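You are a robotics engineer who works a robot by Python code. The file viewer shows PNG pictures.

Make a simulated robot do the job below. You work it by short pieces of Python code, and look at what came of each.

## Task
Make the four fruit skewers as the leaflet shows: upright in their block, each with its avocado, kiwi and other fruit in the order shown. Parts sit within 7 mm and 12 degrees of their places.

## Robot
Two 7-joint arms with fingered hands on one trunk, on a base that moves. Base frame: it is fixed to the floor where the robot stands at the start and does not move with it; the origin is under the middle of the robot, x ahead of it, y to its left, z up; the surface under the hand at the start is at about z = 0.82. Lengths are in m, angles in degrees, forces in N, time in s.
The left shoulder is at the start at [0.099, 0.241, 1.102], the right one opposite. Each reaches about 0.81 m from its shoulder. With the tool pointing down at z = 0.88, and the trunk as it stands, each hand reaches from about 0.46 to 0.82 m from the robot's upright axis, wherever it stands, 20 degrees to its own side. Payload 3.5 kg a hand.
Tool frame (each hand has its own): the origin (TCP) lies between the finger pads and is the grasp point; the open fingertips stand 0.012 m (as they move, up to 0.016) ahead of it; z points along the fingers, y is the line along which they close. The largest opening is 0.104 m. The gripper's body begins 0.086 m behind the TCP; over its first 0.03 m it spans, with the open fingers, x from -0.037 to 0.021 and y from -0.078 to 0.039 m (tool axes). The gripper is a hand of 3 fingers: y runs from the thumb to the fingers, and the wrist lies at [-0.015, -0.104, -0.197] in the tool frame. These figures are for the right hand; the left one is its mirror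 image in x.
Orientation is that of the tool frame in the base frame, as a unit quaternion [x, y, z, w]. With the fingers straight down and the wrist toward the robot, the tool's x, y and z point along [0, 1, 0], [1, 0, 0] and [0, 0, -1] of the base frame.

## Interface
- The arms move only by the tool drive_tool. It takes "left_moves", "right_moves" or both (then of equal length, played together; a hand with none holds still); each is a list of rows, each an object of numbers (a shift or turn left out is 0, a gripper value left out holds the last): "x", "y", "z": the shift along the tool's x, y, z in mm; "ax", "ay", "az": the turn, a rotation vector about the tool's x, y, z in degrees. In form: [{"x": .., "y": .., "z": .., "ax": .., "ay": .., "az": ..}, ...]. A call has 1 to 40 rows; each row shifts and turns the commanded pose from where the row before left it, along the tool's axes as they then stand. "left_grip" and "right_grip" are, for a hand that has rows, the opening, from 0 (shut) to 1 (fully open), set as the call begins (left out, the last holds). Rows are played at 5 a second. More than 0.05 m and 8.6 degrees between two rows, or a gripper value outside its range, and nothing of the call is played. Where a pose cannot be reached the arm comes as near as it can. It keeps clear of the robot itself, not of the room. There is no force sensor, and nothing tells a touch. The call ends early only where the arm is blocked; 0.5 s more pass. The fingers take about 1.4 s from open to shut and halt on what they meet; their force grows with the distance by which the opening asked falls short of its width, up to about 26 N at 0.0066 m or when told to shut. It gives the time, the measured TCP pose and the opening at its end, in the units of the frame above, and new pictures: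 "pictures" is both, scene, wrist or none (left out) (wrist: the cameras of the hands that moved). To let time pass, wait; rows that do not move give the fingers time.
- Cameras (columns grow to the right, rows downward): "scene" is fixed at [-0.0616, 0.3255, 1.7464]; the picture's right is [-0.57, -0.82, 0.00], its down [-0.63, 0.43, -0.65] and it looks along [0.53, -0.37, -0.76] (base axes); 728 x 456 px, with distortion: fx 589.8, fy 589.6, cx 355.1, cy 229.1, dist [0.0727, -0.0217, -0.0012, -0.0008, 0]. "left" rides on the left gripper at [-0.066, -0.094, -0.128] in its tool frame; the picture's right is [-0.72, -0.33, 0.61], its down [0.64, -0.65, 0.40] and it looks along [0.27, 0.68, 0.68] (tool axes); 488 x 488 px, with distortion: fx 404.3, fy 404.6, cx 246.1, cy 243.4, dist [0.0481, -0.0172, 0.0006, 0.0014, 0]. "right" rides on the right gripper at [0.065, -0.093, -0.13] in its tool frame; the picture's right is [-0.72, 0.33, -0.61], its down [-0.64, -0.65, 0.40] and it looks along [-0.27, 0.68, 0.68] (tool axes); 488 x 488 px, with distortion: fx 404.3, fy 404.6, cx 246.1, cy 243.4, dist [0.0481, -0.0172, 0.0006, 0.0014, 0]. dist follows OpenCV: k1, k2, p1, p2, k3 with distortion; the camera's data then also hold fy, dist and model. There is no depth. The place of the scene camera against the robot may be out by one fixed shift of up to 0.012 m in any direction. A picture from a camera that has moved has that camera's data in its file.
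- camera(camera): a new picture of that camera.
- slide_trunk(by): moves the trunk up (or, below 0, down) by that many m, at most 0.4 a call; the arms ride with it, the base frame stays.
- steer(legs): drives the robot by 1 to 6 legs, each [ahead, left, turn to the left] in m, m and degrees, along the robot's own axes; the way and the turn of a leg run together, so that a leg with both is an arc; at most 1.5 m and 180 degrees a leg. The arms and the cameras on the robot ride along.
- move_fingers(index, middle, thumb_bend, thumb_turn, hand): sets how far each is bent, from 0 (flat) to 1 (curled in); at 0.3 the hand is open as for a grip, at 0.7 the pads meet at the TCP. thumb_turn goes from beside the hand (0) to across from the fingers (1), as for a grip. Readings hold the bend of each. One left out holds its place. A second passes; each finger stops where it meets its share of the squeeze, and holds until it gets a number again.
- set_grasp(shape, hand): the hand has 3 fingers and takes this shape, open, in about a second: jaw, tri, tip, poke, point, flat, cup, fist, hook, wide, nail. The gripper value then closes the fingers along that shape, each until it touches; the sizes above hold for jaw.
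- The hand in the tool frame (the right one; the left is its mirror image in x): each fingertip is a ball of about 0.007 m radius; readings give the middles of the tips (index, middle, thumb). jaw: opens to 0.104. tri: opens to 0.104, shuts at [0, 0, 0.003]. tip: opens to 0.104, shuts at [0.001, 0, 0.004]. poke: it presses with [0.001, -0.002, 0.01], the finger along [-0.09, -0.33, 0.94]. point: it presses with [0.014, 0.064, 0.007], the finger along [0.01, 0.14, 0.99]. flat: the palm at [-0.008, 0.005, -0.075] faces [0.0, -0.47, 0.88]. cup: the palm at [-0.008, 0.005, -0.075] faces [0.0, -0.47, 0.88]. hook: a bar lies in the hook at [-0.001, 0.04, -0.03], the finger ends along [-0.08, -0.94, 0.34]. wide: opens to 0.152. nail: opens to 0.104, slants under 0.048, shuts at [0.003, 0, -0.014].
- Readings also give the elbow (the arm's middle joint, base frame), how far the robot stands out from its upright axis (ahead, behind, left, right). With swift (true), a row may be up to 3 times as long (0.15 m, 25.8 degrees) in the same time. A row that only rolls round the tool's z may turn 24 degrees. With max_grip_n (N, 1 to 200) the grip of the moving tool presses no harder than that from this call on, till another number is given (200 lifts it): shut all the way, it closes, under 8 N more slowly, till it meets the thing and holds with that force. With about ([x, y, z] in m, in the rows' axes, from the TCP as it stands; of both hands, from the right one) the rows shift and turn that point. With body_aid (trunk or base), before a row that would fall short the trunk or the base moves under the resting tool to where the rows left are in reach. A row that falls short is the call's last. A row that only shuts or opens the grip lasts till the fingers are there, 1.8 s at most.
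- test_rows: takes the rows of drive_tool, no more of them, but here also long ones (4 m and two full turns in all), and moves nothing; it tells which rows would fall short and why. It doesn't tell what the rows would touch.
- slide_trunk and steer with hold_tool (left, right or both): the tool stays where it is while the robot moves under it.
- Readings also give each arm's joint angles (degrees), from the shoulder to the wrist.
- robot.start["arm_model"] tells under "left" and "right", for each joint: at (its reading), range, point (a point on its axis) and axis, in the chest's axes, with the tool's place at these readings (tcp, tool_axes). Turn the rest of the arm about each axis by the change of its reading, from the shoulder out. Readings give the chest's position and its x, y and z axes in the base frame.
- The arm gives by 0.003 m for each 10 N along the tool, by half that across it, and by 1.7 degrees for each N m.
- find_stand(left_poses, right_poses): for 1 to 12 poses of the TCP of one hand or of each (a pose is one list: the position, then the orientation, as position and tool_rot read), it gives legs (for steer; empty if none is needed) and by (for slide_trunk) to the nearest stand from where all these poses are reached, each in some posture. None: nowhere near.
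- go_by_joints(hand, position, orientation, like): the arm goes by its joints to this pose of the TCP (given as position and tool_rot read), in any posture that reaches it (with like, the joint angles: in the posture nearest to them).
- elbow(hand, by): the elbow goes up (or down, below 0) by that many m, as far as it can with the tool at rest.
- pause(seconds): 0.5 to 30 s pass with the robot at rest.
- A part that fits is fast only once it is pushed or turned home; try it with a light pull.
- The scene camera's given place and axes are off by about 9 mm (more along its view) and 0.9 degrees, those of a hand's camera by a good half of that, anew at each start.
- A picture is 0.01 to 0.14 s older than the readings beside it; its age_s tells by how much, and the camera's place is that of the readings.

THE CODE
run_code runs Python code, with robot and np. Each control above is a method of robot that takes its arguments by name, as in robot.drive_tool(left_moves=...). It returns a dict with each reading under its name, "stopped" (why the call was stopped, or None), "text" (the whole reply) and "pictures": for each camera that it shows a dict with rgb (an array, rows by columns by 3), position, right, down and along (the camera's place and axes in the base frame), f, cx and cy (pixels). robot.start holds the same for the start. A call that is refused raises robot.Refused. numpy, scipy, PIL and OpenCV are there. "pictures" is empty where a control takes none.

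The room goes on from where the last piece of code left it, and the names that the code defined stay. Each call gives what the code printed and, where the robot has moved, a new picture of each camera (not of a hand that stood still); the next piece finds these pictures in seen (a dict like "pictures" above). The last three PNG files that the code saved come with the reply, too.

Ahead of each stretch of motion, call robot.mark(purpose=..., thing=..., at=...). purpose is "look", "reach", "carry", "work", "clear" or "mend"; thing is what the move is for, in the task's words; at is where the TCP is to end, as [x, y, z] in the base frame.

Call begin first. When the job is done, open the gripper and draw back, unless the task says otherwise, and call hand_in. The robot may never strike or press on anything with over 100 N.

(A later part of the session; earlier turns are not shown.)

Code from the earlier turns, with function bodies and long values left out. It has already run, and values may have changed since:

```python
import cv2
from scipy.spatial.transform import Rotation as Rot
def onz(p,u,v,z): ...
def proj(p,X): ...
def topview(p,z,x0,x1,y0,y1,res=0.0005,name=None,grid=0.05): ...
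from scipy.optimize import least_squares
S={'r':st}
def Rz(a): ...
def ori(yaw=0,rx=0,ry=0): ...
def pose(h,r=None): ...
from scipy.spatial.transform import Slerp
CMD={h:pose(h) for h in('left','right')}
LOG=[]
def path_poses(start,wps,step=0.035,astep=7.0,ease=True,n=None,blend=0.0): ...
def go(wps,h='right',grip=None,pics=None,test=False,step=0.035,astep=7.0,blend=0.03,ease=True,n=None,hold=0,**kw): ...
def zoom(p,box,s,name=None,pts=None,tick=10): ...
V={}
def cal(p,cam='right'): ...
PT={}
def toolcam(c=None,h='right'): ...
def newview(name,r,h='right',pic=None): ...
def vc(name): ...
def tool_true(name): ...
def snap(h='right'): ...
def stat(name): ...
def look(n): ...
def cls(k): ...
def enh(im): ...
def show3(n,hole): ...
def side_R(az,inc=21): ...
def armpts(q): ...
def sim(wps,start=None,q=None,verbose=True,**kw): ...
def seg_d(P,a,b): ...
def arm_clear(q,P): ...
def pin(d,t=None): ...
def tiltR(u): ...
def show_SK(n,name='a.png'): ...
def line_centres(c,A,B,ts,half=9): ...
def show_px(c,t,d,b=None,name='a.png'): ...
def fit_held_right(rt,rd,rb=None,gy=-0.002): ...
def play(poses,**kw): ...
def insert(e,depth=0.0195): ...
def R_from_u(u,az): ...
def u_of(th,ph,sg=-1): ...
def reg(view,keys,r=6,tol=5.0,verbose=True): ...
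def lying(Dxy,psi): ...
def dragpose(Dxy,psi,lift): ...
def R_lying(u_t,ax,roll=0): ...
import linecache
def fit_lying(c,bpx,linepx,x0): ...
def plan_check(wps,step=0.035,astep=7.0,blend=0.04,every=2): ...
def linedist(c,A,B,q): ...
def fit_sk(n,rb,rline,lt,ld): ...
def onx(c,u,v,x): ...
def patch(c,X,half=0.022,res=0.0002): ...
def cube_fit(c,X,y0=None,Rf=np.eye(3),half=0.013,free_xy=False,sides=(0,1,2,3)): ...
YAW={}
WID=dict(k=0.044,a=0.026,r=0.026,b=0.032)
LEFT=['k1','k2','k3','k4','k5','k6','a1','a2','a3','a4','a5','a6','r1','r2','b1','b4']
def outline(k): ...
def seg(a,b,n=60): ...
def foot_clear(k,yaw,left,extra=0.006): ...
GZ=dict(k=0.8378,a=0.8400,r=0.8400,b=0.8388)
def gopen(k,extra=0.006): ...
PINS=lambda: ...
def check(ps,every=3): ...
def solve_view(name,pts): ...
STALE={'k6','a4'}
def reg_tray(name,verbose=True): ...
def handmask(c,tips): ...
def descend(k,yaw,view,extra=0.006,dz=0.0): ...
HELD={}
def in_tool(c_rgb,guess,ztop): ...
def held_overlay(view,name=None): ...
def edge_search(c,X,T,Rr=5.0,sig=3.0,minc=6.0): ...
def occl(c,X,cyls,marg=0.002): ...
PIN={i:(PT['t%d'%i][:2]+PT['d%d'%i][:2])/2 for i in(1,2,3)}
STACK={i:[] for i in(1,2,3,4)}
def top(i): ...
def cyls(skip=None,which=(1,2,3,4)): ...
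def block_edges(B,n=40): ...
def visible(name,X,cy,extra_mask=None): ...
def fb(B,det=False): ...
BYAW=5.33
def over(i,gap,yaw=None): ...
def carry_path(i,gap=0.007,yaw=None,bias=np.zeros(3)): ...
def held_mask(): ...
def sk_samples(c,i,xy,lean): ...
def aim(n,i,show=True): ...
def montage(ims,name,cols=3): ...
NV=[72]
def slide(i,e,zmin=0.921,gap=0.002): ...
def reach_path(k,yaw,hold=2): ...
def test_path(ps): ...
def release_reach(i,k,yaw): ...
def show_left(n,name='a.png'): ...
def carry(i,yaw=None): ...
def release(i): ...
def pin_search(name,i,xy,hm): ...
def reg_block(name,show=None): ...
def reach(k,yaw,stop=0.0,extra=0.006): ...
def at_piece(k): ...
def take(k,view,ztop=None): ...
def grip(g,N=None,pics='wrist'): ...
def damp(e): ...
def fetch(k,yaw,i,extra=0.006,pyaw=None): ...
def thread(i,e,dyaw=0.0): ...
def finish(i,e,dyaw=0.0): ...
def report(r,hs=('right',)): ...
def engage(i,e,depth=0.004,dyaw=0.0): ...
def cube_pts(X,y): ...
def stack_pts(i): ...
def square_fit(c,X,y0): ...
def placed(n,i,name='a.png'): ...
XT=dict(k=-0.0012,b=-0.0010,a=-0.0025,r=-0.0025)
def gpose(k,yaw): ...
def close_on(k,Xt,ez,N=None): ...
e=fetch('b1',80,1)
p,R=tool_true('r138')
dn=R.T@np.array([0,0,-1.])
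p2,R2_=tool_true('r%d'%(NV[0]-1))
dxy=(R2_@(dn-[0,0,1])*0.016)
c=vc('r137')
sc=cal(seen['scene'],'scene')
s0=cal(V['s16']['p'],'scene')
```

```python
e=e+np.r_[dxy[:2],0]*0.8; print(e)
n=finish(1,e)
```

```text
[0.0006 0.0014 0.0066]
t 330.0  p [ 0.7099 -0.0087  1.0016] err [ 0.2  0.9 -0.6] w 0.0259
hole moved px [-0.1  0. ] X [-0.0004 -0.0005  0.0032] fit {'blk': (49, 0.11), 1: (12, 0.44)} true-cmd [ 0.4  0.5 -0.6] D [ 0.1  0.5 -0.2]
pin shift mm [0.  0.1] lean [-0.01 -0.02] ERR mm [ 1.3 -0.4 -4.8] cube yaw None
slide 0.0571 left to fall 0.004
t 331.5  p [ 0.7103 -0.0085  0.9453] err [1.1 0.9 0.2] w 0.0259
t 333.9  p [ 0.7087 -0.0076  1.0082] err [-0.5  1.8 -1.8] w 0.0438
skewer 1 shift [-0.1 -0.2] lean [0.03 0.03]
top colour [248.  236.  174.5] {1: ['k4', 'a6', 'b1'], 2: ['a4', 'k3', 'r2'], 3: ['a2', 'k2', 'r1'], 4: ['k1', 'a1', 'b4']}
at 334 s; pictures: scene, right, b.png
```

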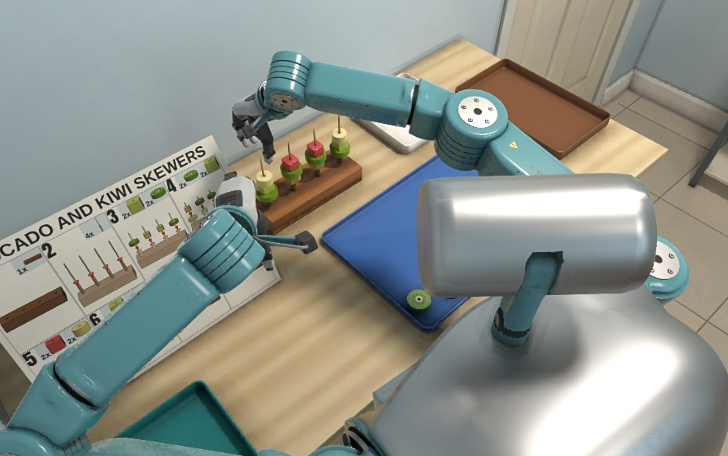

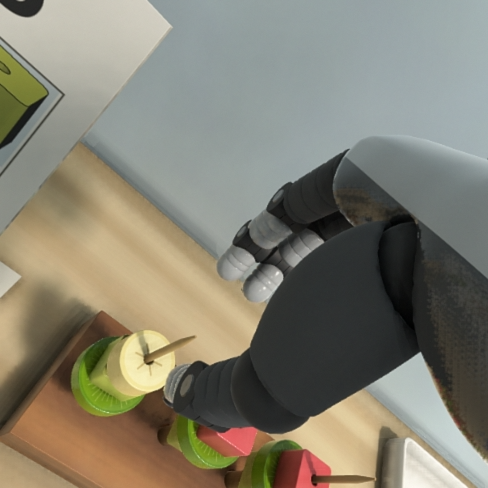

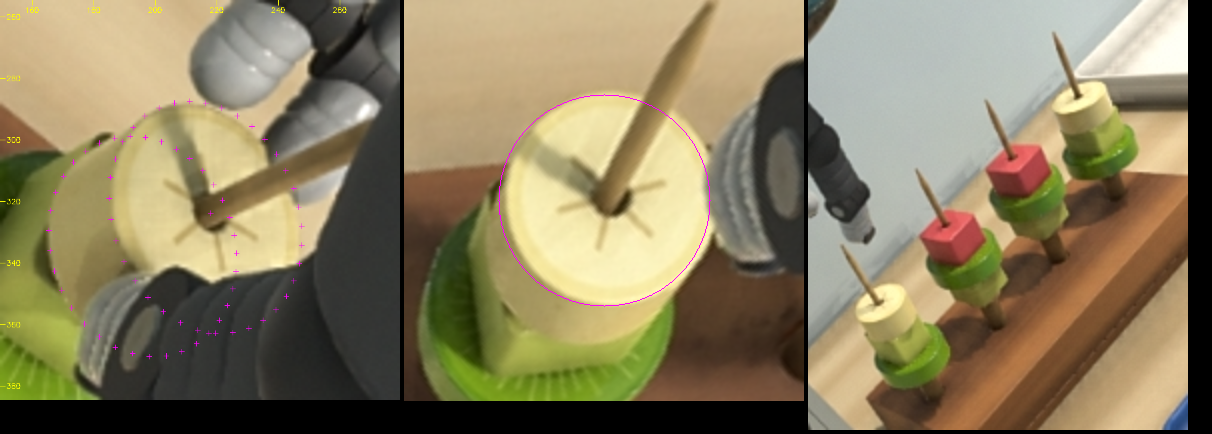

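```python
def fetch(k,yaw,i,extra=0.006,pyaw=None):
    r=reach(k,yaw,extra=extra); assert r is not None and not r['stopped'] and 'out of reach' not in r['text']
    Xt,ez=at_piece(k); assert ez<0.003,'held up'
    n=close_on(k,Xt,ez); return carry(i,pyaw)
print(foot_clear('a3',YAW['a3'],LEFT))
e=fetch('a3',YAW['a3'],2)
```

```text
(36, 'a5')
rows 16 pin clr 0.076 joint margin 18 q [ 107   65 -108  125   45  -78   95] ok
t 337.3  p [ 0.5119 -0.3109  0.8394] err [ 0.   0.5 -0.3] w 0.0392
{'a3': [0.6, -0.2]}
r143 true [ 0.5117 -0.3119  0.8392] true-cmd mm [-0.2 -0.5 -0.5] [-0.05 -0.17  0.12]
piece in tool [-0.0008 -0.001  -0.0057] seen True TCP z err -0.0008
t 338.6  p [ 0.512  -0.3106  0.8391] err [ 0.1  0.8 -0.6] w 0.0228
tips [[0.0058, 0.0158, 0.0029], [-0.0111, 0.0178, 0.0026], [0.0003, -0.021, 0.0031]] [0.63, 0.62, 0.6, 1.0]
r144 true [ 0.5122 -0.3108  0.8392] true-cmd mm [ 0.4  0.6 -0.5] [-0.05 -0.04  0.15]
hole in tool [-0.002  -0.002  -0.0057] [231.95, 323.11, 12.7] pad mid y -0.0021
yaw in tool -2.0
rows 17 pin clr 0.071 joint margin 19 q [115   9 -93  52  76 -69  43] ok
t 343.0  p [ 0.7159 -0.0718  1.0086] err [-0.4 -0.3  0.6] w 0.0227
[[0.0058, 0.0158, 0.0029], [-0.0109, 0.0164, 0.0031], [0.0009, -0.0207, 0.0026]]
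hole moved px [-1.1 -1.9] X [-0.0012 -0.0016 -0.0057] fit {'blk': (23, 0.07), 1: (14, 0.26), 2: (7, 0.14), 4: (8, 0.24)} true-cmd [0.3 0.3 0.2] D [-0.9 -0.5  0.3]
pin shift mm [-0.1 -0.1] lean [-0.03 -0.04] ERR mm [1.3 1.2 6.7] cube yaw 4.3
at 343 s; pictures: scene, right, a.png
```

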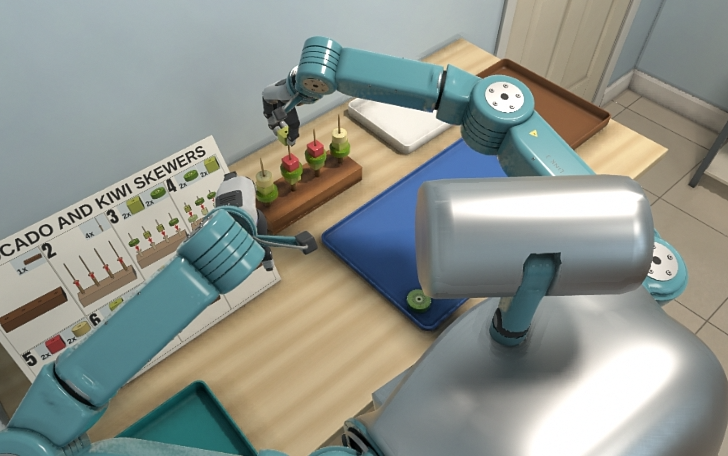

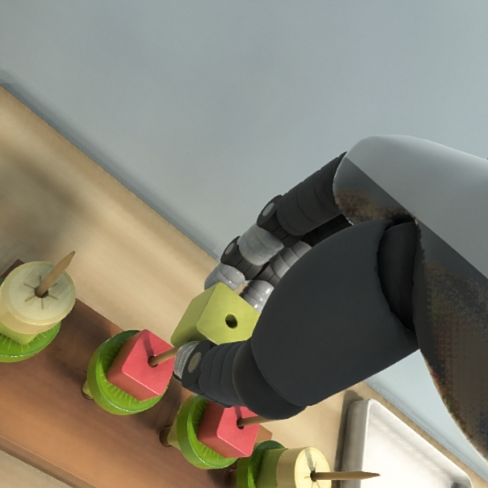

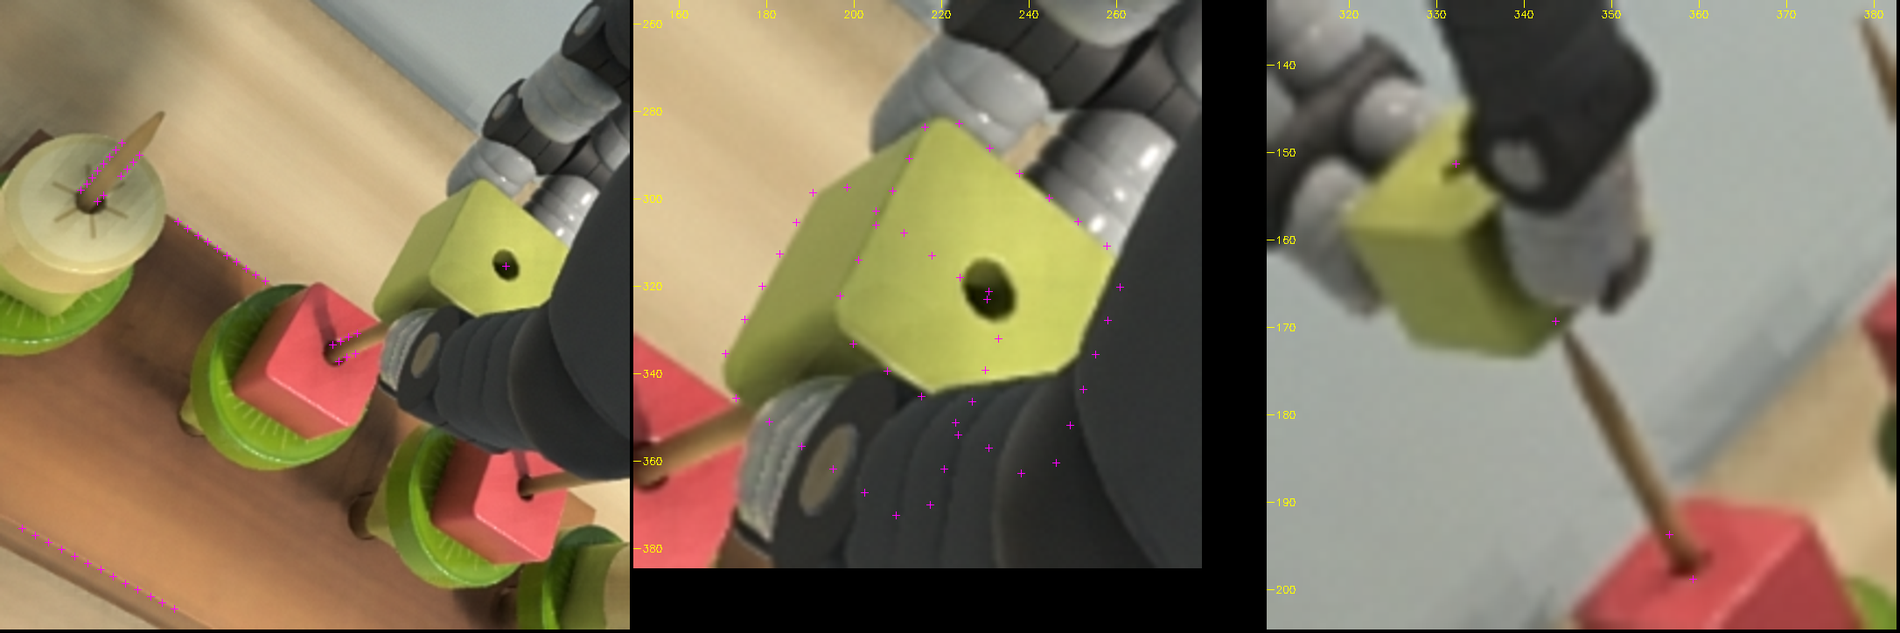

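```python
def cube_tilt(n):
    tc=dict(toolcam()); tc['rgb']=V['r%d'%n]['p']['rgb']; X=HELD['X']; h=0.013; t=np.linspace(-0.007,0.007,8); zz=np.linspace(0.003,0.017,7); rc=0.003
    d=np.array(tc['position'])[:2]-X[:2]; d/=np.linalg.norm(d); s=np.array([-d[1],d[0]]); s*=np.sign(s[1])
    L=np.vstack([np.c_[t*0+h,t,t*0],np.c_[t*0+h,t,t*0+0.02],np.c_[t,t*0+h,t*0],np.c_[zz*0+h-rc+rc*s[0],zz*0+h-rc+rc*s[1],zz],np.c_[t[4:]+0.002,t[4:]*0-h,t[4:]*0]])
    T=np.vstack([np.tile([0,1,0],(16,1)),np.tile([1,0,0],(8,1)),np.tile([0,0,1],(7,1)),np.tile([1,0,0],(4,1))]).astype(float)
    x=np.array([0,0,np.radians(HELD['yaw']),0.0])
    def P(x): 
        Rr=Rot.from_rotvec(x[:3]).as_matrix(); Xc=onz(tc,*HELD['px'],X[2]+x[3]); return Xc+L@Rr.T,Rr,Xc
    for it in range(2):
        q,nn,ok=edge_search(tc,P(x)[0],T,4,3,4)
        s_=least_squares(lambda x:np.r_[((proj(tc,P(x)[0])-q)*nn).sum(1)[ok]/0.7,x[:2]/0.06,x[3]/0.001],x,x_scale=[.01,.01,.01,.001],loss='soft_l1'); x=s_.x
    Q,Rr,Xc=P(x); print('tilt deg',np.degrees(x[:3]).round(1),'dz mm',round(x[3]*1000,1),'n',ok.sum(),'res',np.abs(s_.fun).mean().round(2))
    zoom(tc,(160,270,270,360),6,'c.png',proj(tc,Q),0); return (Xc+Rr@[0,0,0.02])-(X+[0,0,0.02])
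n=NV[0]-1; db=cube_tilt(n); p,R=tool_true('r%d'%n); print('bottom shift base mm',(R@db*1000).round(1))
```

```text
tilt deg [ 0.5 -0.3 -0.6] dz mm 1.5 n 34 res 0.38
bottom shift base mm [ 0.9 -0.8 -1.5]
at 343 s; pictures: c.png
```

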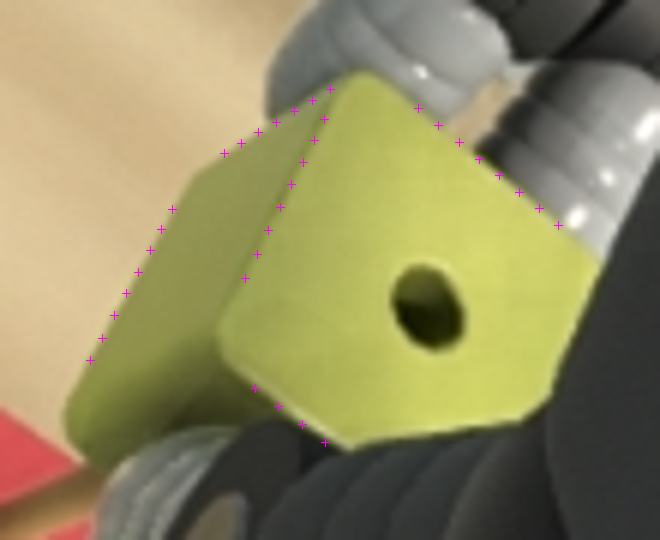

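```python
e=e+0.5*(R@db); print(e)
n=finish(2,e)
print(foot_clear('a5',YAW['a5']+90,LEFT))
e=fetch('a5',YAW['a5']+90,3)
```

```text
[0.0018 0.0009 0.0059]
t 344.2  p [ 0.7152 -0.0713  0.999 ] err [0.1 1.3 1. ] w 0.0224
hole moved px [1.1 0.5] X [-0.0017 -0.0015 -0.0057] fit {'blk': (23, 0.05), 1: (16, 0.41), 4: (15, 0.47)} true-cmd [0.  0.1 0.7] D [0.3 0.3 0.2]
pin shift mm [0.2 0.5] lean [-0.  0.] ERR mm [-0.3 -1.2 -2.8] cube yaw 5.3
slide 0.0384 left to fall 0.004
t 345.8  p [ 0.7154 -0.0708  0.959 ] err [-0.1  1.2 -0.6] w 0.0224
t 348.3  p [ 0.7152 -0.0723  1.0094] err [-0.3 -0.3 -0.6] w 0.0349
skewer 2 shift [0. 0.] lean [ 0. -0.]
cube yaw 3.3 off -2.0
top colour [192.  193.5  99. ] {1: ['k4', 'a6', 'b1'], 2: ['a4', 'k3', 'r2', 'a3'], 3: ['a2', 'k2', 'r1'], 4: ['k1', 'a1', 'b4']}
(15, 'holder')
rows 18 pin clr 0.076 joint margin 33 q [ 91  78 -89 110 119 -64 -69] ok
t 352.4  p [ 0.4172 -0.3046  0.8392] err [ 0.3  0.3 -0.5] w 0.0349
{'k5': [-0.2, -0.1], 'k6': [-0.1, -0.1], 'a5': [0.1, 0.2]}
r149 true [ 0.4169 -0.304   0.8401] true-cmd mm [-0.   0.9  0.4] [ 0.07 -0.08 -0.1 ]
piece in tool [-0.0022  0.0003 -0.0048] seen True TCP z err 0.0001
t 353.4  p [ 0.4173 -0.3045  0.8393] err [ 0.4  0.4 -0.4] w 0.0226
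tips [[0.0057, 0.0156, 0.0048], [-0.0118, 0.0186, 0.0044], [0.0001, -0.0207, 0.0034]] [0.63, 0.62, 0.6, 1.0]
r150 true [ 0.4171 -0.3038  0.8401] true-cmd mm [0.3 1.1 0.4] [ 0.07 -0.09 -0.12]
hole in tool [-0.0027 -0.0016 -0.0048] [232.25, 324.04, 12.4] pad mid y -0.0018
yaw in tool 0.3
rows 18 pin clr 0.072 joint margin 33 q [116  18 -95  57  80 -66  37] ok
t 357.4  p [ 0.724  -0.1333  1.0074] err [ 2.   0.4 -1.5] w 0.0205
[[0.0056, 0.017, 0.0044], [-0.0118, 0.0186, 0.0044], [-0.0009, -0.0202, 0.0028]]
hole moved px [ 0.7 -1. ] X [-0.0028 -0.001  -0.0048] fit {'blk': (22, 0.05), 2: (4, 0.46), 3: (5, 0.14), 4: (7, 0.29)} true-cmd [ 0.7  0.6 -1.2] D [-0.1  0.  -0.6]
pin shift mm [-0.  -0.1] lean [0.01 0.02] ERR mm [1.9 0.7 5.3] cube yaw 5.2
at 357 s; pictures: scene, right, b.png, a.png
```

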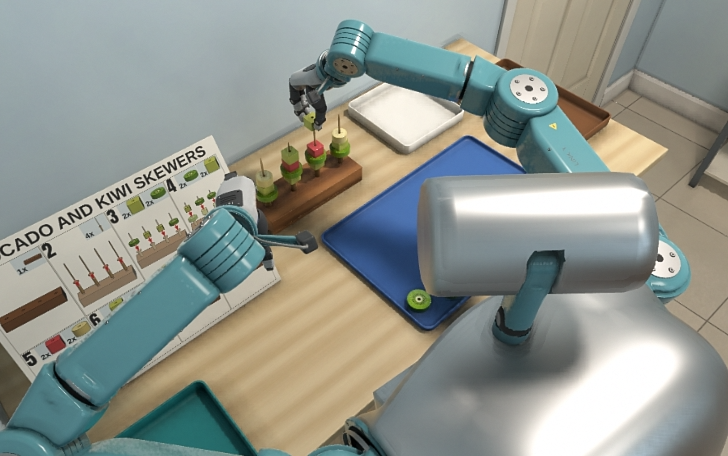

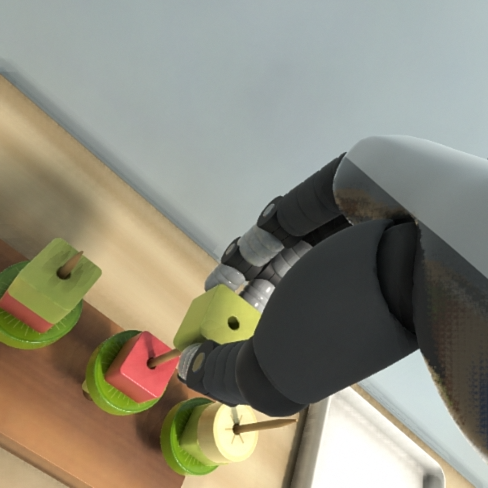

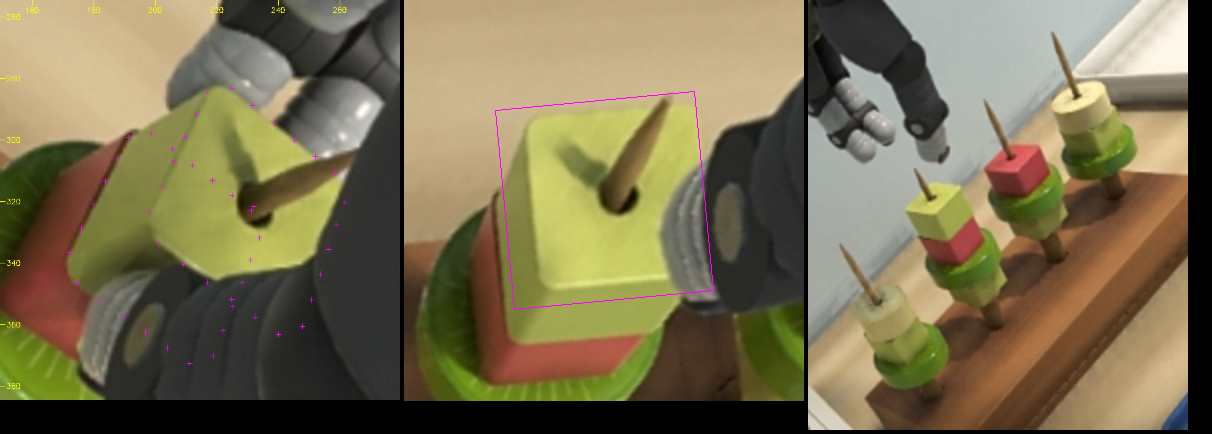

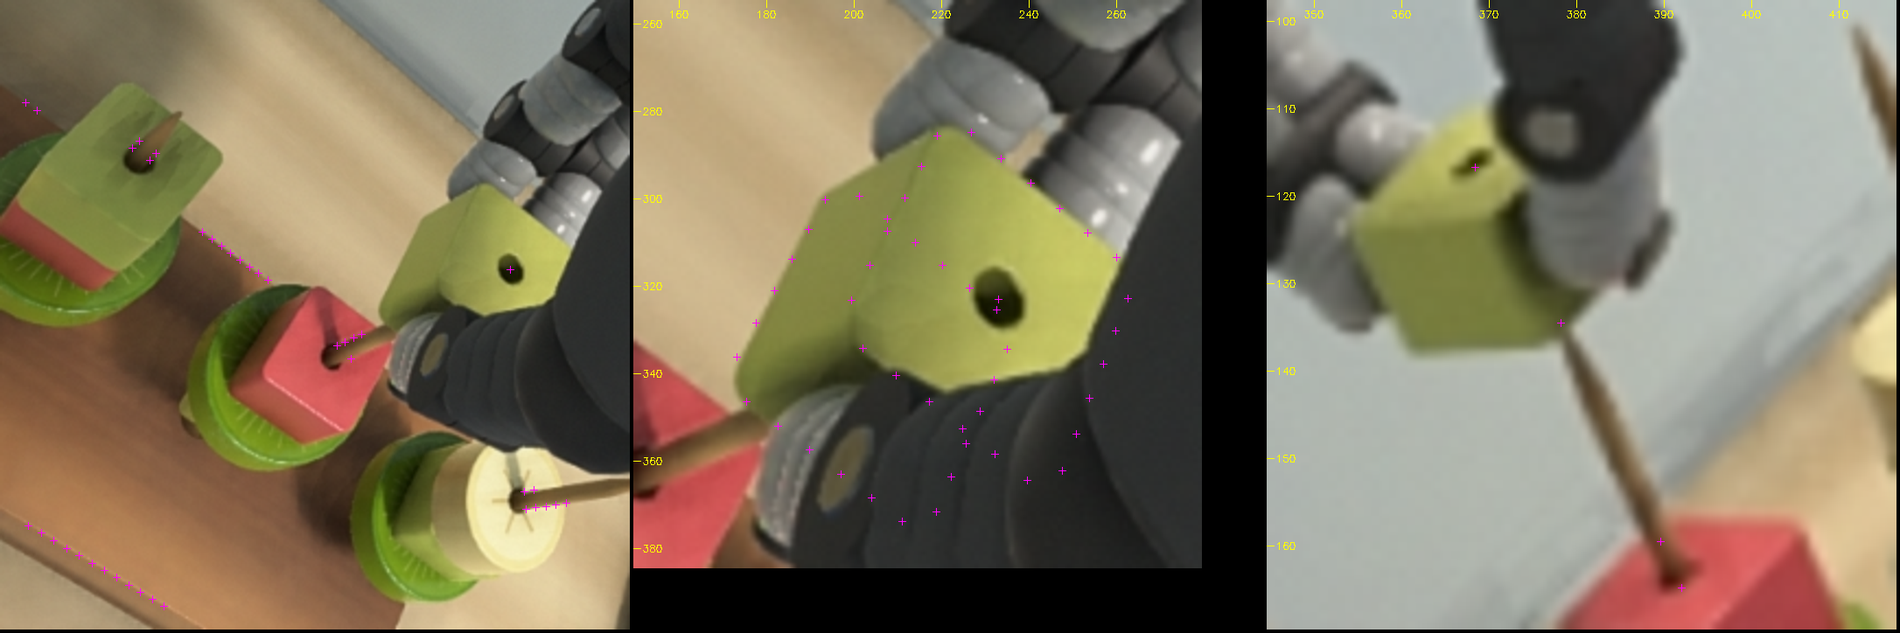

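```python
n=finish(3,e)
montage([topview(vc(v),0.8325,0.295,0.43,-0.245,-0.06,0.0003,None,0.02) for v in('r131','r137','r149')],'a.png')
q=lambda R:Rot.from_matrix(R).as_quat().round(4).tolist()
for yaw in(0,20):
    pg,Rg=gpose('k5',yaw); t=robot.find_stand(right_poses=[pg.round(4).tolist()+q(Rg),(pg+[0,0,0.06]).round(4).tolist()+q(Rg),[0.71,-0.007,1.02]+q(ori(15)),[0.71,-0.007,0.95]+q(ori(15))]); print(yaw,t['text'][:400])
    go([(pg+[0.1,0,0.14],Rg),(pg+[0,0,0.06],Rg),(pg,Rg)],test=True)
```

```text
t 358.6  p [ 0.7223 -0.1347  0.9982] err [ 1.4 -0.3 -0.5] w 0.0205
hole moved px [-0.  0.] X [-0.0028 -0.001  -0.0048] fit {'blk': (25, 0.03), 2: (4, 0.51)} true-cmd [0.9 0.4 0.1] D [-0.5 -0.4 -0.3]
pin shift mm [-0.2 -0.3] lean [0. 0.] ERR mm [ 1.1  0.  -3.6] cube yaw 6.8
slide 0.0379 left to fall 0.004
t 359.8  p [ 0.7226 -0.1338  0.9608] err [1.8 0.7 0. ] w 0.0205
t 362.2  p [ 0.7207 -0.1348  1.0104] err [-0.1 -0.3  0.4] w 0.0356
skewer 3 shift [0. 0.] lean [0. 0.]
cube yaw 7.3 off 2.0
top colour [208.5 210.  110. ] {1: ['k4', 'a6', 'b1'], 2: ['a4', 'k3', 'r2', 'a3'], 3: ['a2', 'k2', 'r1', 'a5'], 4: ['k1', 'a1', 'b4']}
0 legs: [[0.075, 0.225, 0.0], [0.0, 0.0, 15.0]]
by: 0.2
right hand would fall short: row 11, 12, 13 (row 11: joint 4 at its end (1 is at the shoulder); short by 0.035 m and 0.0 degrees; the last pose is in reach with the trunk moved by 0.05 m; with body_aid the robot looks for a place from which the rows are in reach)
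right fingertips at the last pose, as now bent (base frame): [[0.388, -0.112, 0.834], [0.388, -0.129, 0.834], [0.335, -0.118, 0.835]]
20 legs: [[0.075, 0.15, 0.0], [0.0, 0.0, 15.0]]
by: 0.2
right hand would fall short: row 10, 11, 12, 13 (row 10: joint 4 at its end (1 is at the shoulder); short by 0.005 m and 0.0 degrees; the last pose is in reach with the trunk moved by 0.1 m; with body_aid the robot looks for a place from which the rows are in reach)
right fingertips at the last pose, as now bent (base frame): [[0.384, -0.104, 0.834], [0.39, -0.12, 0.834], [0.336, -0.128, 0.835]]
at 362 s; pictures: scene, right, b.png, a.png
```

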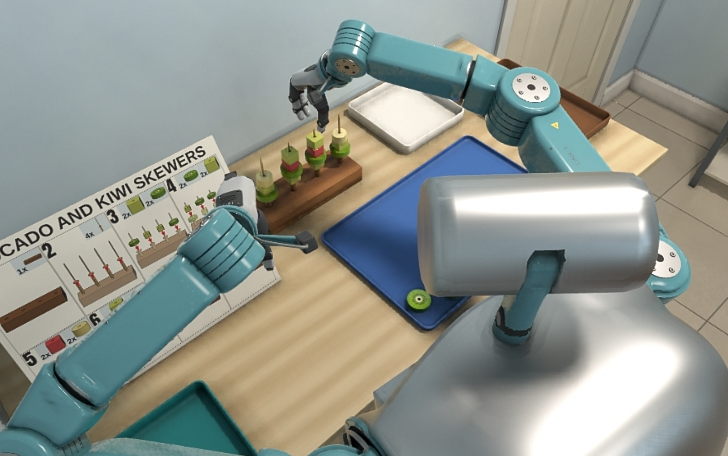

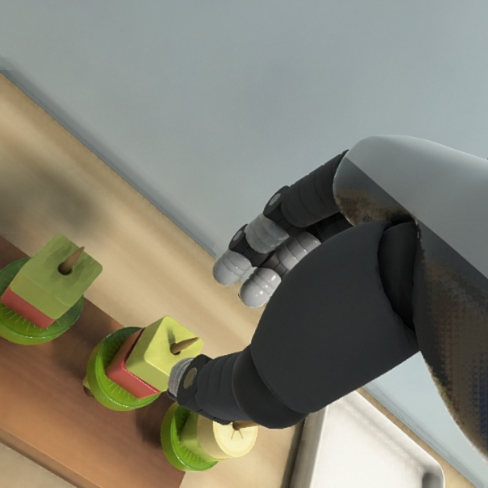

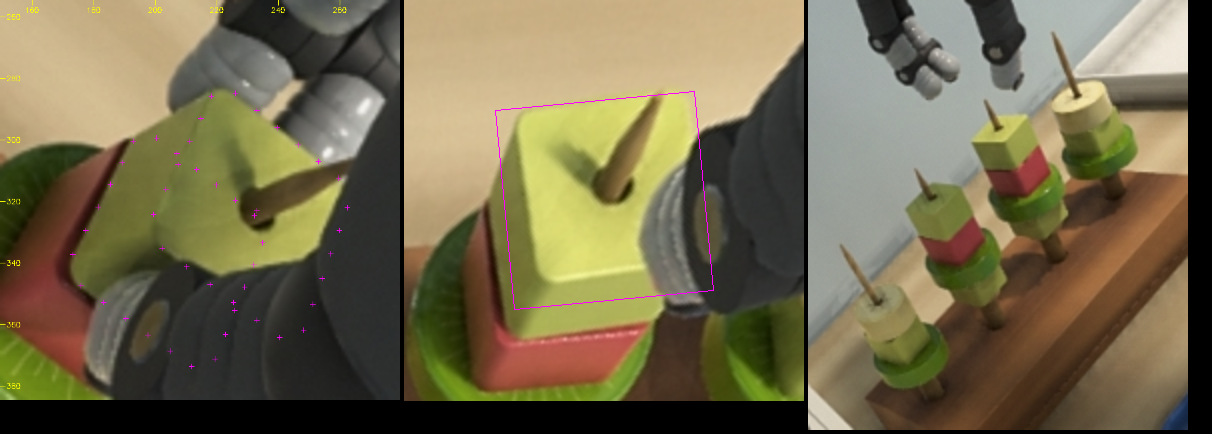

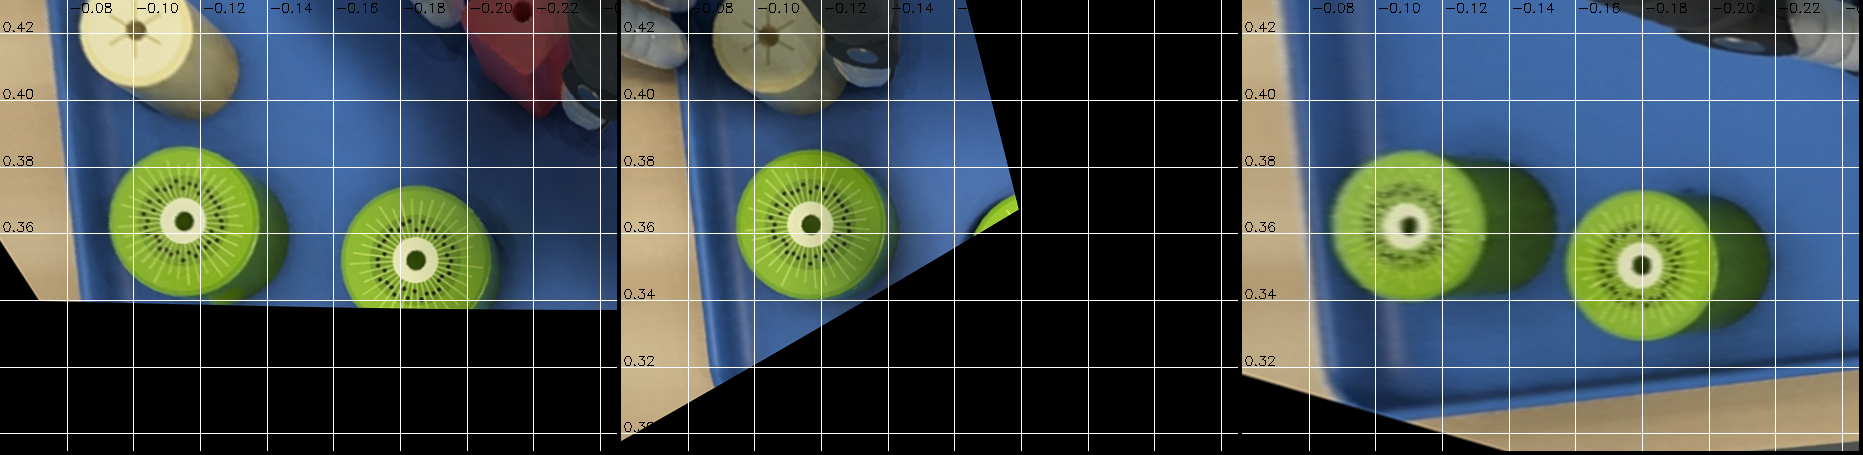

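```python
def rimpts():
    L=seg(np.array([0.325,-0.0918]),np.array([0.58,-0.0630]),200); N_=seg(np.array([0.3085,-0.108]),np.array([0.349,-0.50]),300); return np.vstack([L,N_])
def tip_clear(k,yaw,extra):
    pg,Rg=gpose(k,yaw); w=WID[k[0]]/2+extra+0.007; out=[]
    for nm,t in(('index',[0.0065,w]),('middle',[-0.0115,w]),('thumb',[0,-w])):
        B=(pg+Rg@np.r_[t,0])[:2]; B2=(pg+Rg@np.r_[t[0],t[1]+np.sign(t[1])*0.004,0])[:2]; P=np.vstack([rimpts()]+[outline(j) for j in LEFT if j!=k])
        out.append((nm,round((min(np.linalg.norm(P-B,axis=1).min(),np.linalg.norm(P-B2,axis=1).min())-0.007)*1000,1)))
    return out
for y in(110,115,120): print(y,tip_clear('k6',y,0.004))
for y in(-5,0,5,10,15): print('k5',y,tip_clear('k5',y,0.005))
r=reach('k6',116,stop=0.018,extra=0.004)
n=NV[0]; NV[0]+=1; look(n); f=reg_tray('r%d'%n); p,R=stat('r%d'%n); print(R.T@(PT['k6']-p),S['r']['right_fingertips'])
```

```text
110 [('index', np.float64(10.0)), ('middle', np.float64(4.2)), ('thumb', np.float64(33.4))]
115 [('index', np.float64(7.1)), ('middle', np.float64(6.2)), ('thumb', np.float64(36.1))]
120 [('index', np.float64(4.3)), ('middle', np.float64(8.5)), ('thumb', np.float64(38.9))]
k5 -5 [('index', np.float64(24.3)), ('middle', np.float64(40.3)), ('thumb', np.float64(7.6))]
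k5 0 [('index', np.float64(21.2)), ('middle', np.float64(39.1)), ('thumb', np.float64(7.0))]
k5 5 [('index', np.float64(18.2)), ('middle', np.float64(36.2)), ('thumb', np.float64(6.7))]
k5 10 [('index', np.float64(15.0)), ('middle', np.float64(33.0)), ('thumb', np.float64(6.7))]
k5 15 [('index', np.float64(11.8)), ('middle', np.float64(29.6)), ('thumb', np.float64(6.9))]
rows 17 pin clr 0.076 joint margin 18 q [ 90  65 -86 126 114 -68 -63] ok
t 366.1  p [ 0.3497 -0.1876  0.8569] err [-0.1  0.7 -0.6] w 0.0488
{'k6': [0.0, 0.3]}
r155 true [ 0.35   -0.1872  0.8574] true-cmd mm [ 0.3  1.1 -0.1] [ 0.4   0.08 -0.19]
[-0.0008  0.0001  0.0204] [[0.0063, 0.0332, 0.0039], [-0.0108, 0.0328, 0.0044], [0.0, -0.0341, 0.0032]]
at 366 s; pictures: scene, right
```

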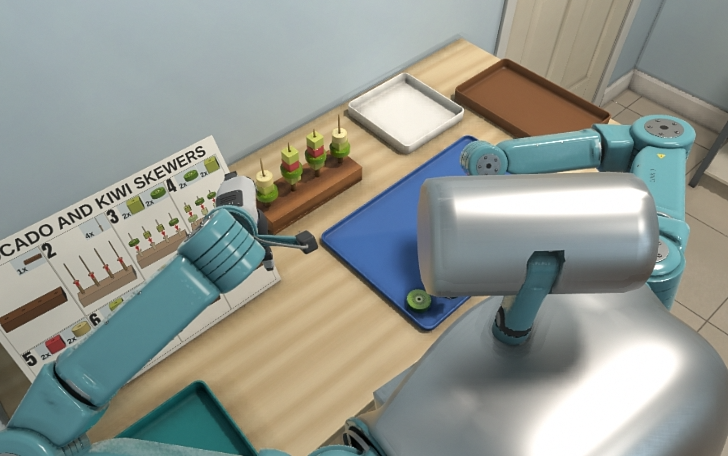

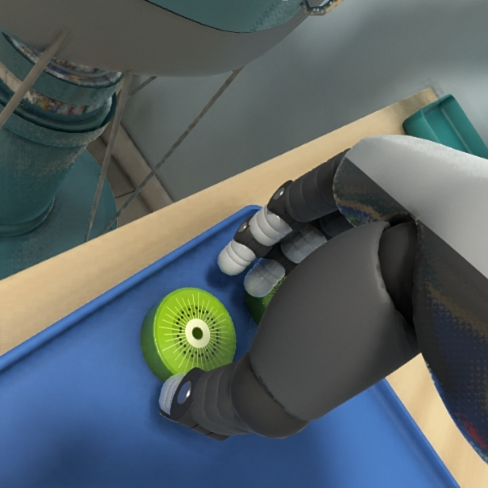

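```python
pc,Rc=CMD['right']; dz=p[2]-GZ['k']
r=play([(pc-[0,0,dz*f_],Rc) for f_ in(0.25,0.65,0.9,1.0)])
Xt,ez=at_piece('k6'); assert ez<0.003
n=close_on('k6',Xt,ez); e=carry(1,20)
```

```text
t 367.1  p [ 0.3489 -0.1876  0.8372] err [-0.9  0.7 -0.7] w 0.0488
{'k6': [0.2, 0.3]}
r156 true [ 0.3497 -0.1872  0.838 ] true-cmd mm [-0.1  1.2  0. ] [ 0.39 -0.03 -0.35]
piece in tool [-0.001   0.0001  0.001 ] seen True TCP z err 0.0002
t 368.2  p [ 0.3488 -0.1874  0.8375] err [-1.   0.9 -0.4] w 0.0366
tips [[0.0061, 0.0266, 0.004], [-0.0113, 0.0252, 0.0041], [-0.0007, -0.0272, 0.0033]] [0.56, 0.55, 0.56, 1.0]
r157 true [ 0.3489 -0.187   0.8382] true-cmd mm [-0.9  1.3  0.2] [ 0.41 -0.02 -0.32]
hole in tool [-0.0014  0.0012  0.0011] [223.88, 320.53, 12.3] pad mid y -0.00065
rows 19 pin clr 0.07 joint margin 19 q [115   2 -93  45  85 -63  26] ok
t 372.4  p [ 0.707 -0.009  1.008] err [-0.1 -0.5  1.2] w 0.0384
[[0.0079, 0.0256, 0.0042], [-0.0114, 0.0255, 0.0022], [-0.0007, -0.0272, 0.0033]]
hole moved px [0.9 0.4] X [-0.0018  0.0014  0.0011] fit {'blk': (45, 0.25), 1: (5, 0.5), 2: (4, 0.46)} true-cmd [ 0.4 -0.5  0.4] D [0.4 0.3 0.3]
pin shift mm [-0.2 -0.5] lean [-0.01 -0.04] ERR mm [ 1.3 -0.4  6.9] cube yaw None
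at 372 s; pictures: scene, right, a.png
```

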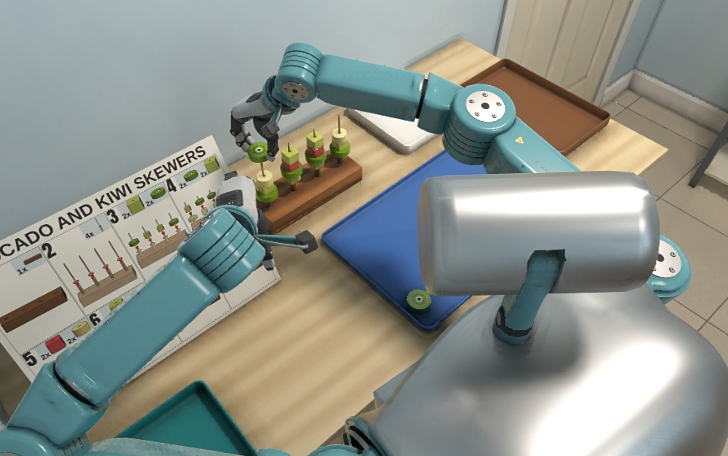

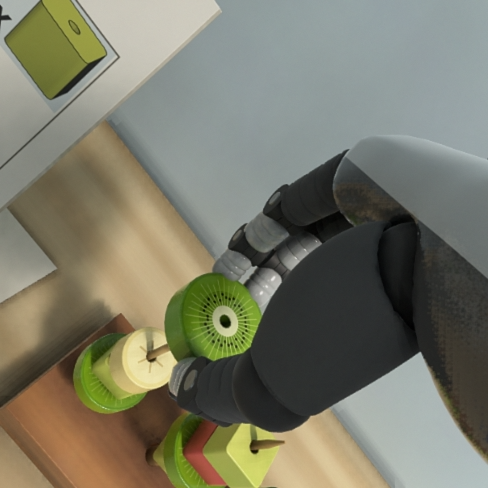

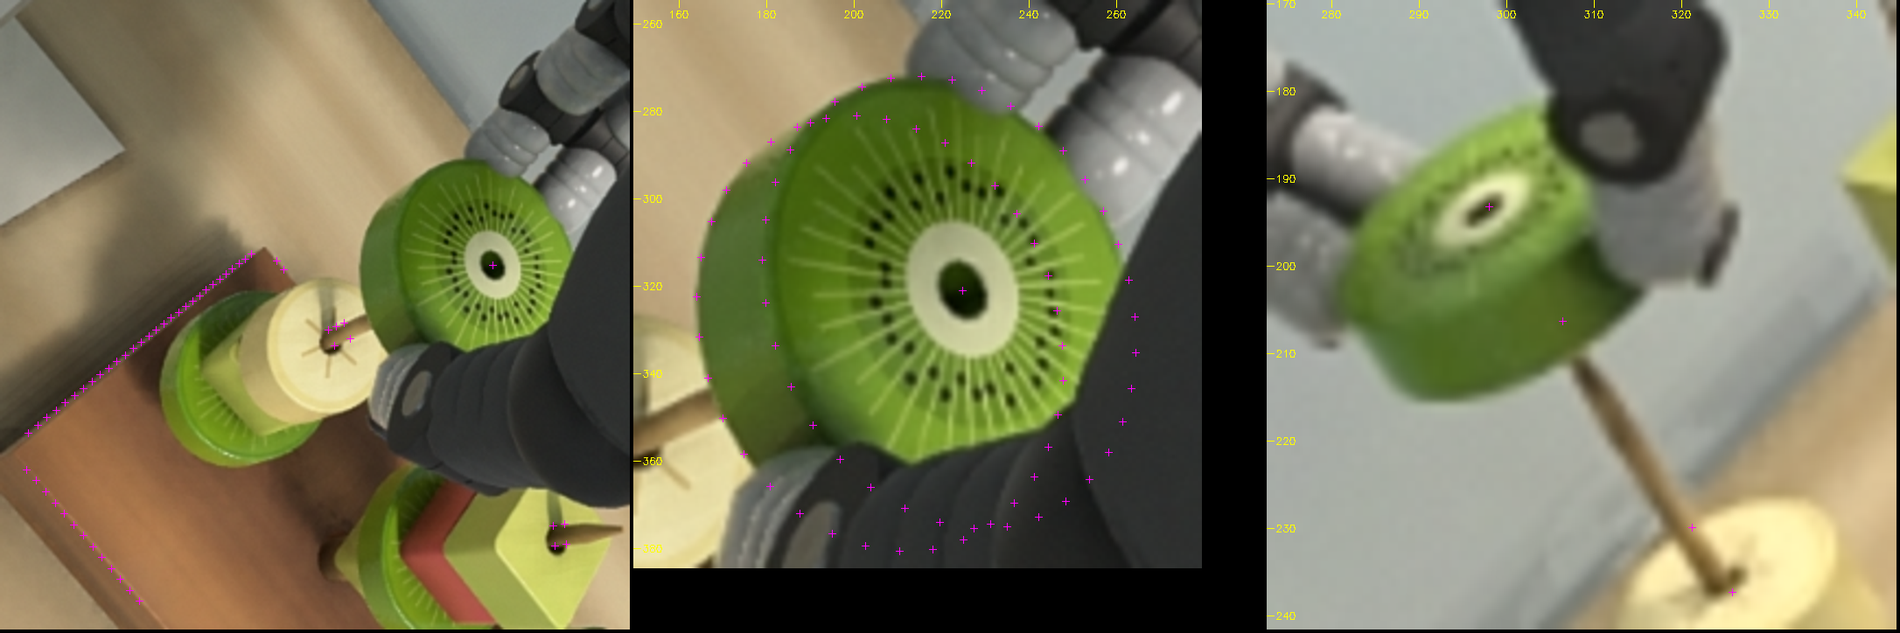

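```python
e=e+[-0.0002,-0.0004,0]
n=finish(1,e)
```

```text
t 373.5  p [ 0.7064 -0.0076  0.9949] err [-0.2  0.7 -1.1] w 0.0384
hole moved px [ 0. -0.] X [-0.0018  0.0014  0.0011] fit {'blk': (45, 0.74), 2: (4, 0.61)} true-cmd [ 0.7 -0.   0.3] D [0.8 0.4 0.1]
pin shift mm [-0.1 -0. ] lean [-0.  0.] ERR mm [ 1.  -0.3 -4.1] cube yaw None
slide 0.0413 left to fall 0.004
t 374.8  p [ 0.707  -0.0078  0.9558] err [0.6 0.6 1.2] w 0.0376
t 377.2  p [ 0.7081 -0.009   1.0102] err [ 1.7 -0.6  0.2] w 0.0544
skewer 1 shift [-0.1 -0.8] lean [-0.02 -0.1 ]
top colour [151.5 194.5  61. ] {1: ['k4', 'a6', 'b1', 'k6'], 2: ['a4', 'k3', 'r2', 'a3'], 3: ['a2', 'k2', 'r1', 'a5'], 4: ['k1', 'a1', 'b4']}
at 377 s; pictures: scene, right, b.png
```

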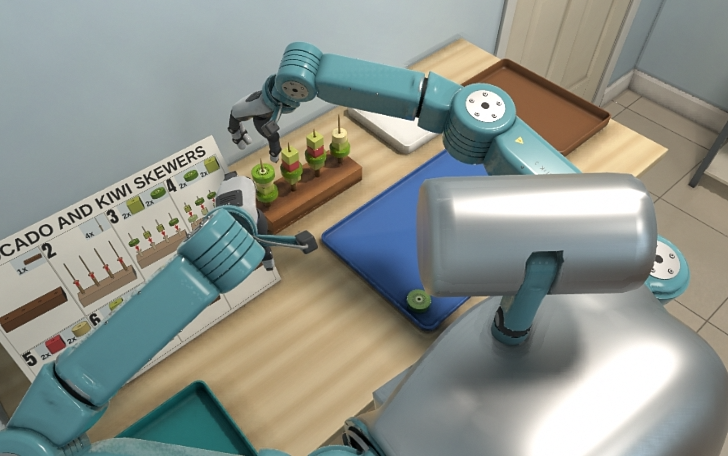

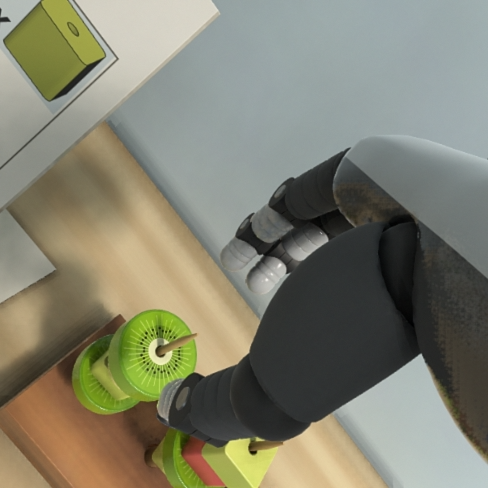

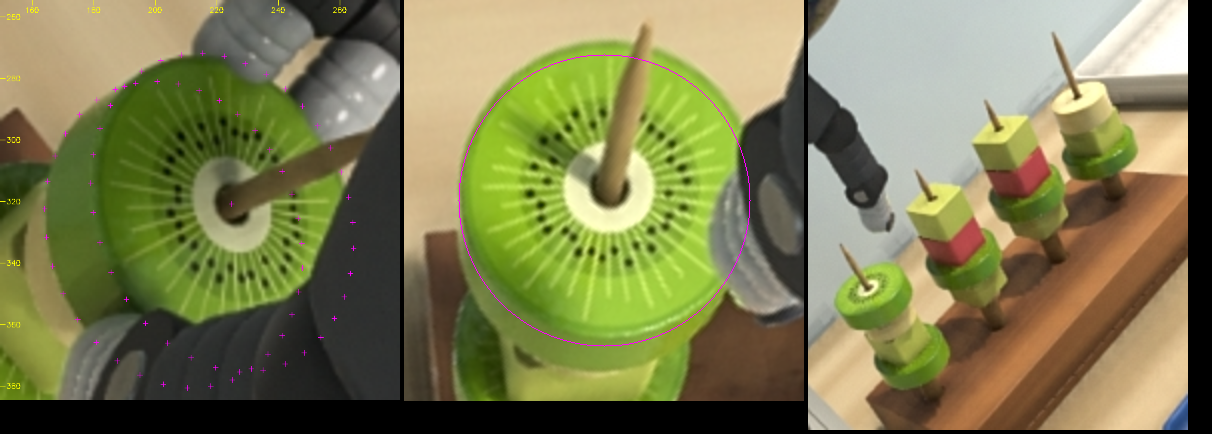

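```python
pc,Rc=CMD['right']; pg,Rg=gpose('k5',5); sl=Slerp([0,1],Rot.from_matrix([Rc,Rg]))
mid=np.array([0.48,-0.105,0.925])
ps=path_poses(CMD['right'],[(np.array([0.635,-0.035,1.006]),sl(0.2).as_matrix()),(mid,Rg)],0.036,7.8,blend=0.025)
assert test_path(ps)
robot.mark(purpose='reach',thing='kiwi slice',at=pg.round(4).tolist())
r=play(ps,right_grip=gopen('k5',0.005),max_grip_n=8)
r=robot.slide_trunk(by=0.07,hold_tool='both'); S['r']=r; print(r['text'])
```

```text
rows 9 pin clr 0.076 joint margin 15 q [ 120   37 -104  129   61  -77   92] ok
t 379.4  p [ 0.4806 -0.1057  0.9258] err [ 0.6 -0.7  0.8] w 0.054
clock: 381.3
left_position: [0.4675, 0.106, 1.1037]
left_tool_rot: [0.801, 0.571, 0.011, 0.177]
left_width: 0.1035
left_shape: jaw
left_bend: [0.3, 0.3, 0.3, 0.97]
left_fingertips: [[-0.0058, 0.0575, 0.0029], [0.0117, 0.059, 0.0046], [0.0003, -0.0588, 0.0018]]
left_joint angles: [105.4, 51.3, -62.2, 134.2, 68.1, -78.5, 68.9]
left_elbow: [0.2985, 0.4607, 1.1499]
right_position: [0.48, -0.1026, 0.9251]
right_tool_rot: [0.676, 0.737, -0.001, 0.0]
right_width: 0.0539
right_shape: jaw
right_bend: [0.49, 0.49, 0.49, 1.0]
right_fingertips: [[0.0063, 0.0334, 0.0047], [-0.0112, 0.034, 0.004], [-0.0001, -0.0354, 0.0033]]
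right_joint angles: [118.7, 36.3, -108.0, 127.8, 58.2, -74.8, 93.7]
right_elbow: [0.3452, -0.3961, 1.1918]
trunk travel left (down, up): [-0.22, 0.534]
robot x, y, heading: [0.0001, -0.0024, 0.2]
stands out: [0.549, 0.24, 0.531, 0.465]
chest position: [0.0725, 0.0, 1.1241]
chest axes: [[0.9797, 0.0001, -0.2006], [-0.0002, 1.0, -0.0001], [0.2006, 0.0001, 0.9797]]
stopped: the arm was blocked; the commanded pose is now the measured one
the left hand was carried 0.012 m aside
at 381 s; pictures: scene, right, left
```

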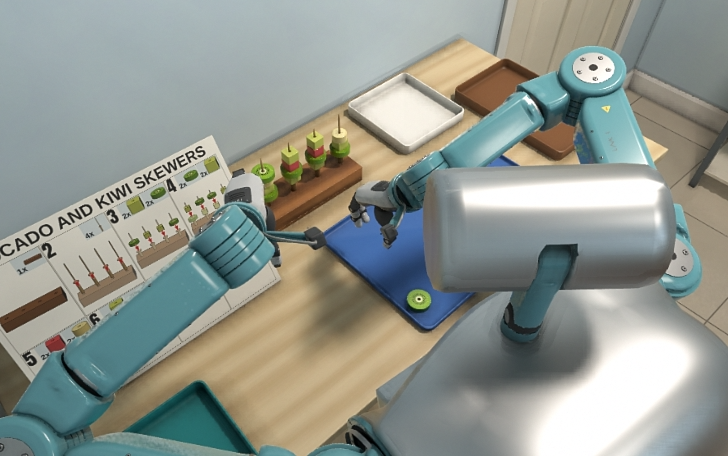

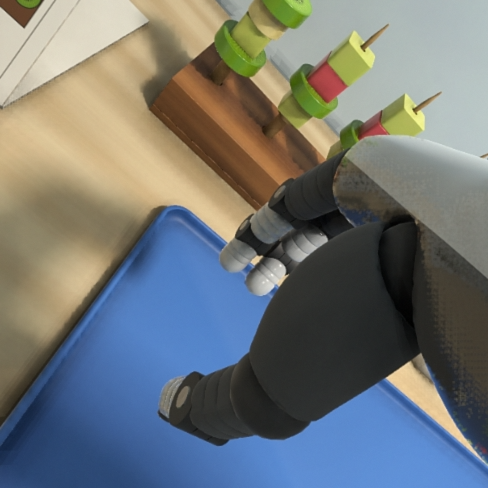

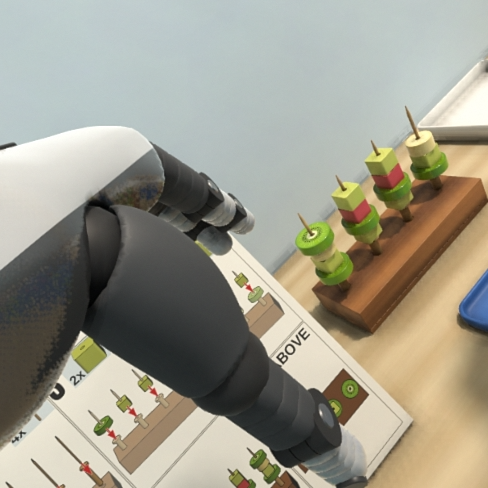

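```python
CMD['right']=pose('right',r); CMD['left']=pose('left',r)
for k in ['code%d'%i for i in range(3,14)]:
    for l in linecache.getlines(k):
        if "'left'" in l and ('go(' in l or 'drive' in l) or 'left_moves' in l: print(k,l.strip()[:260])
print(robot.start['left_joint angles'],robot.start['left_elbow'],robot.start['left_position'])
for rr in LOG[:3]: print(rr['clock'],rr['stopped'],rr['left_joint angles'],rr['left_elbow'],rr['left_position'])
print([l for l in LOG[0]['text'].split('\n') if 'stop' in l or 'block' in l or 'short' in l])
montage([np.asarray(robot.start['pictures']['scene']['rgb']).astype(np.uint8),np.asarray(V['l0']['p']['rgb']).astype(np.uint8),np.asarray(V['l1']['p']['rgb']).astype(np.uint8)],'a.png')
```

```text
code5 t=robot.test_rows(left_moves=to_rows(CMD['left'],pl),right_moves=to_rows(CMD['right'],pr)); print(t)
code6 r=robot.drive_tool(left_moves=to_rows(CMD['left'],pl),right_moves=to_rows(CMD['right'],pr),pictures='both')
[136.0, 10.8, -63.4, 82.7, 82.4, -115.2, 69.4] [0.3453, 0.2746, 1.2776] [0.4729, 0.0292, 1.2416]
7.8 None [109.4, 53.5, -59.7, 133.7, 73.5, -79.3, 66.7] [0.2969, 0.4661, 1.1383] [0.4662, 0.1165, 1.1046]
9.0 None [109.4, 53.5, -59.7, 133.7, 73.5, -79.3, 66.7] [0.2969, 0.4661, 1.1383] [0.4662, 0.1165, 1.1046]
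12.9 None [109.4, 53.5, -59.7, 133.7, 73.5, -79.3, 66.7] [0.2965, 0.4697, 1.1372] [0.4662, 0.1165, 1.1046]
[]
at 381 s; pictures: a.png
```

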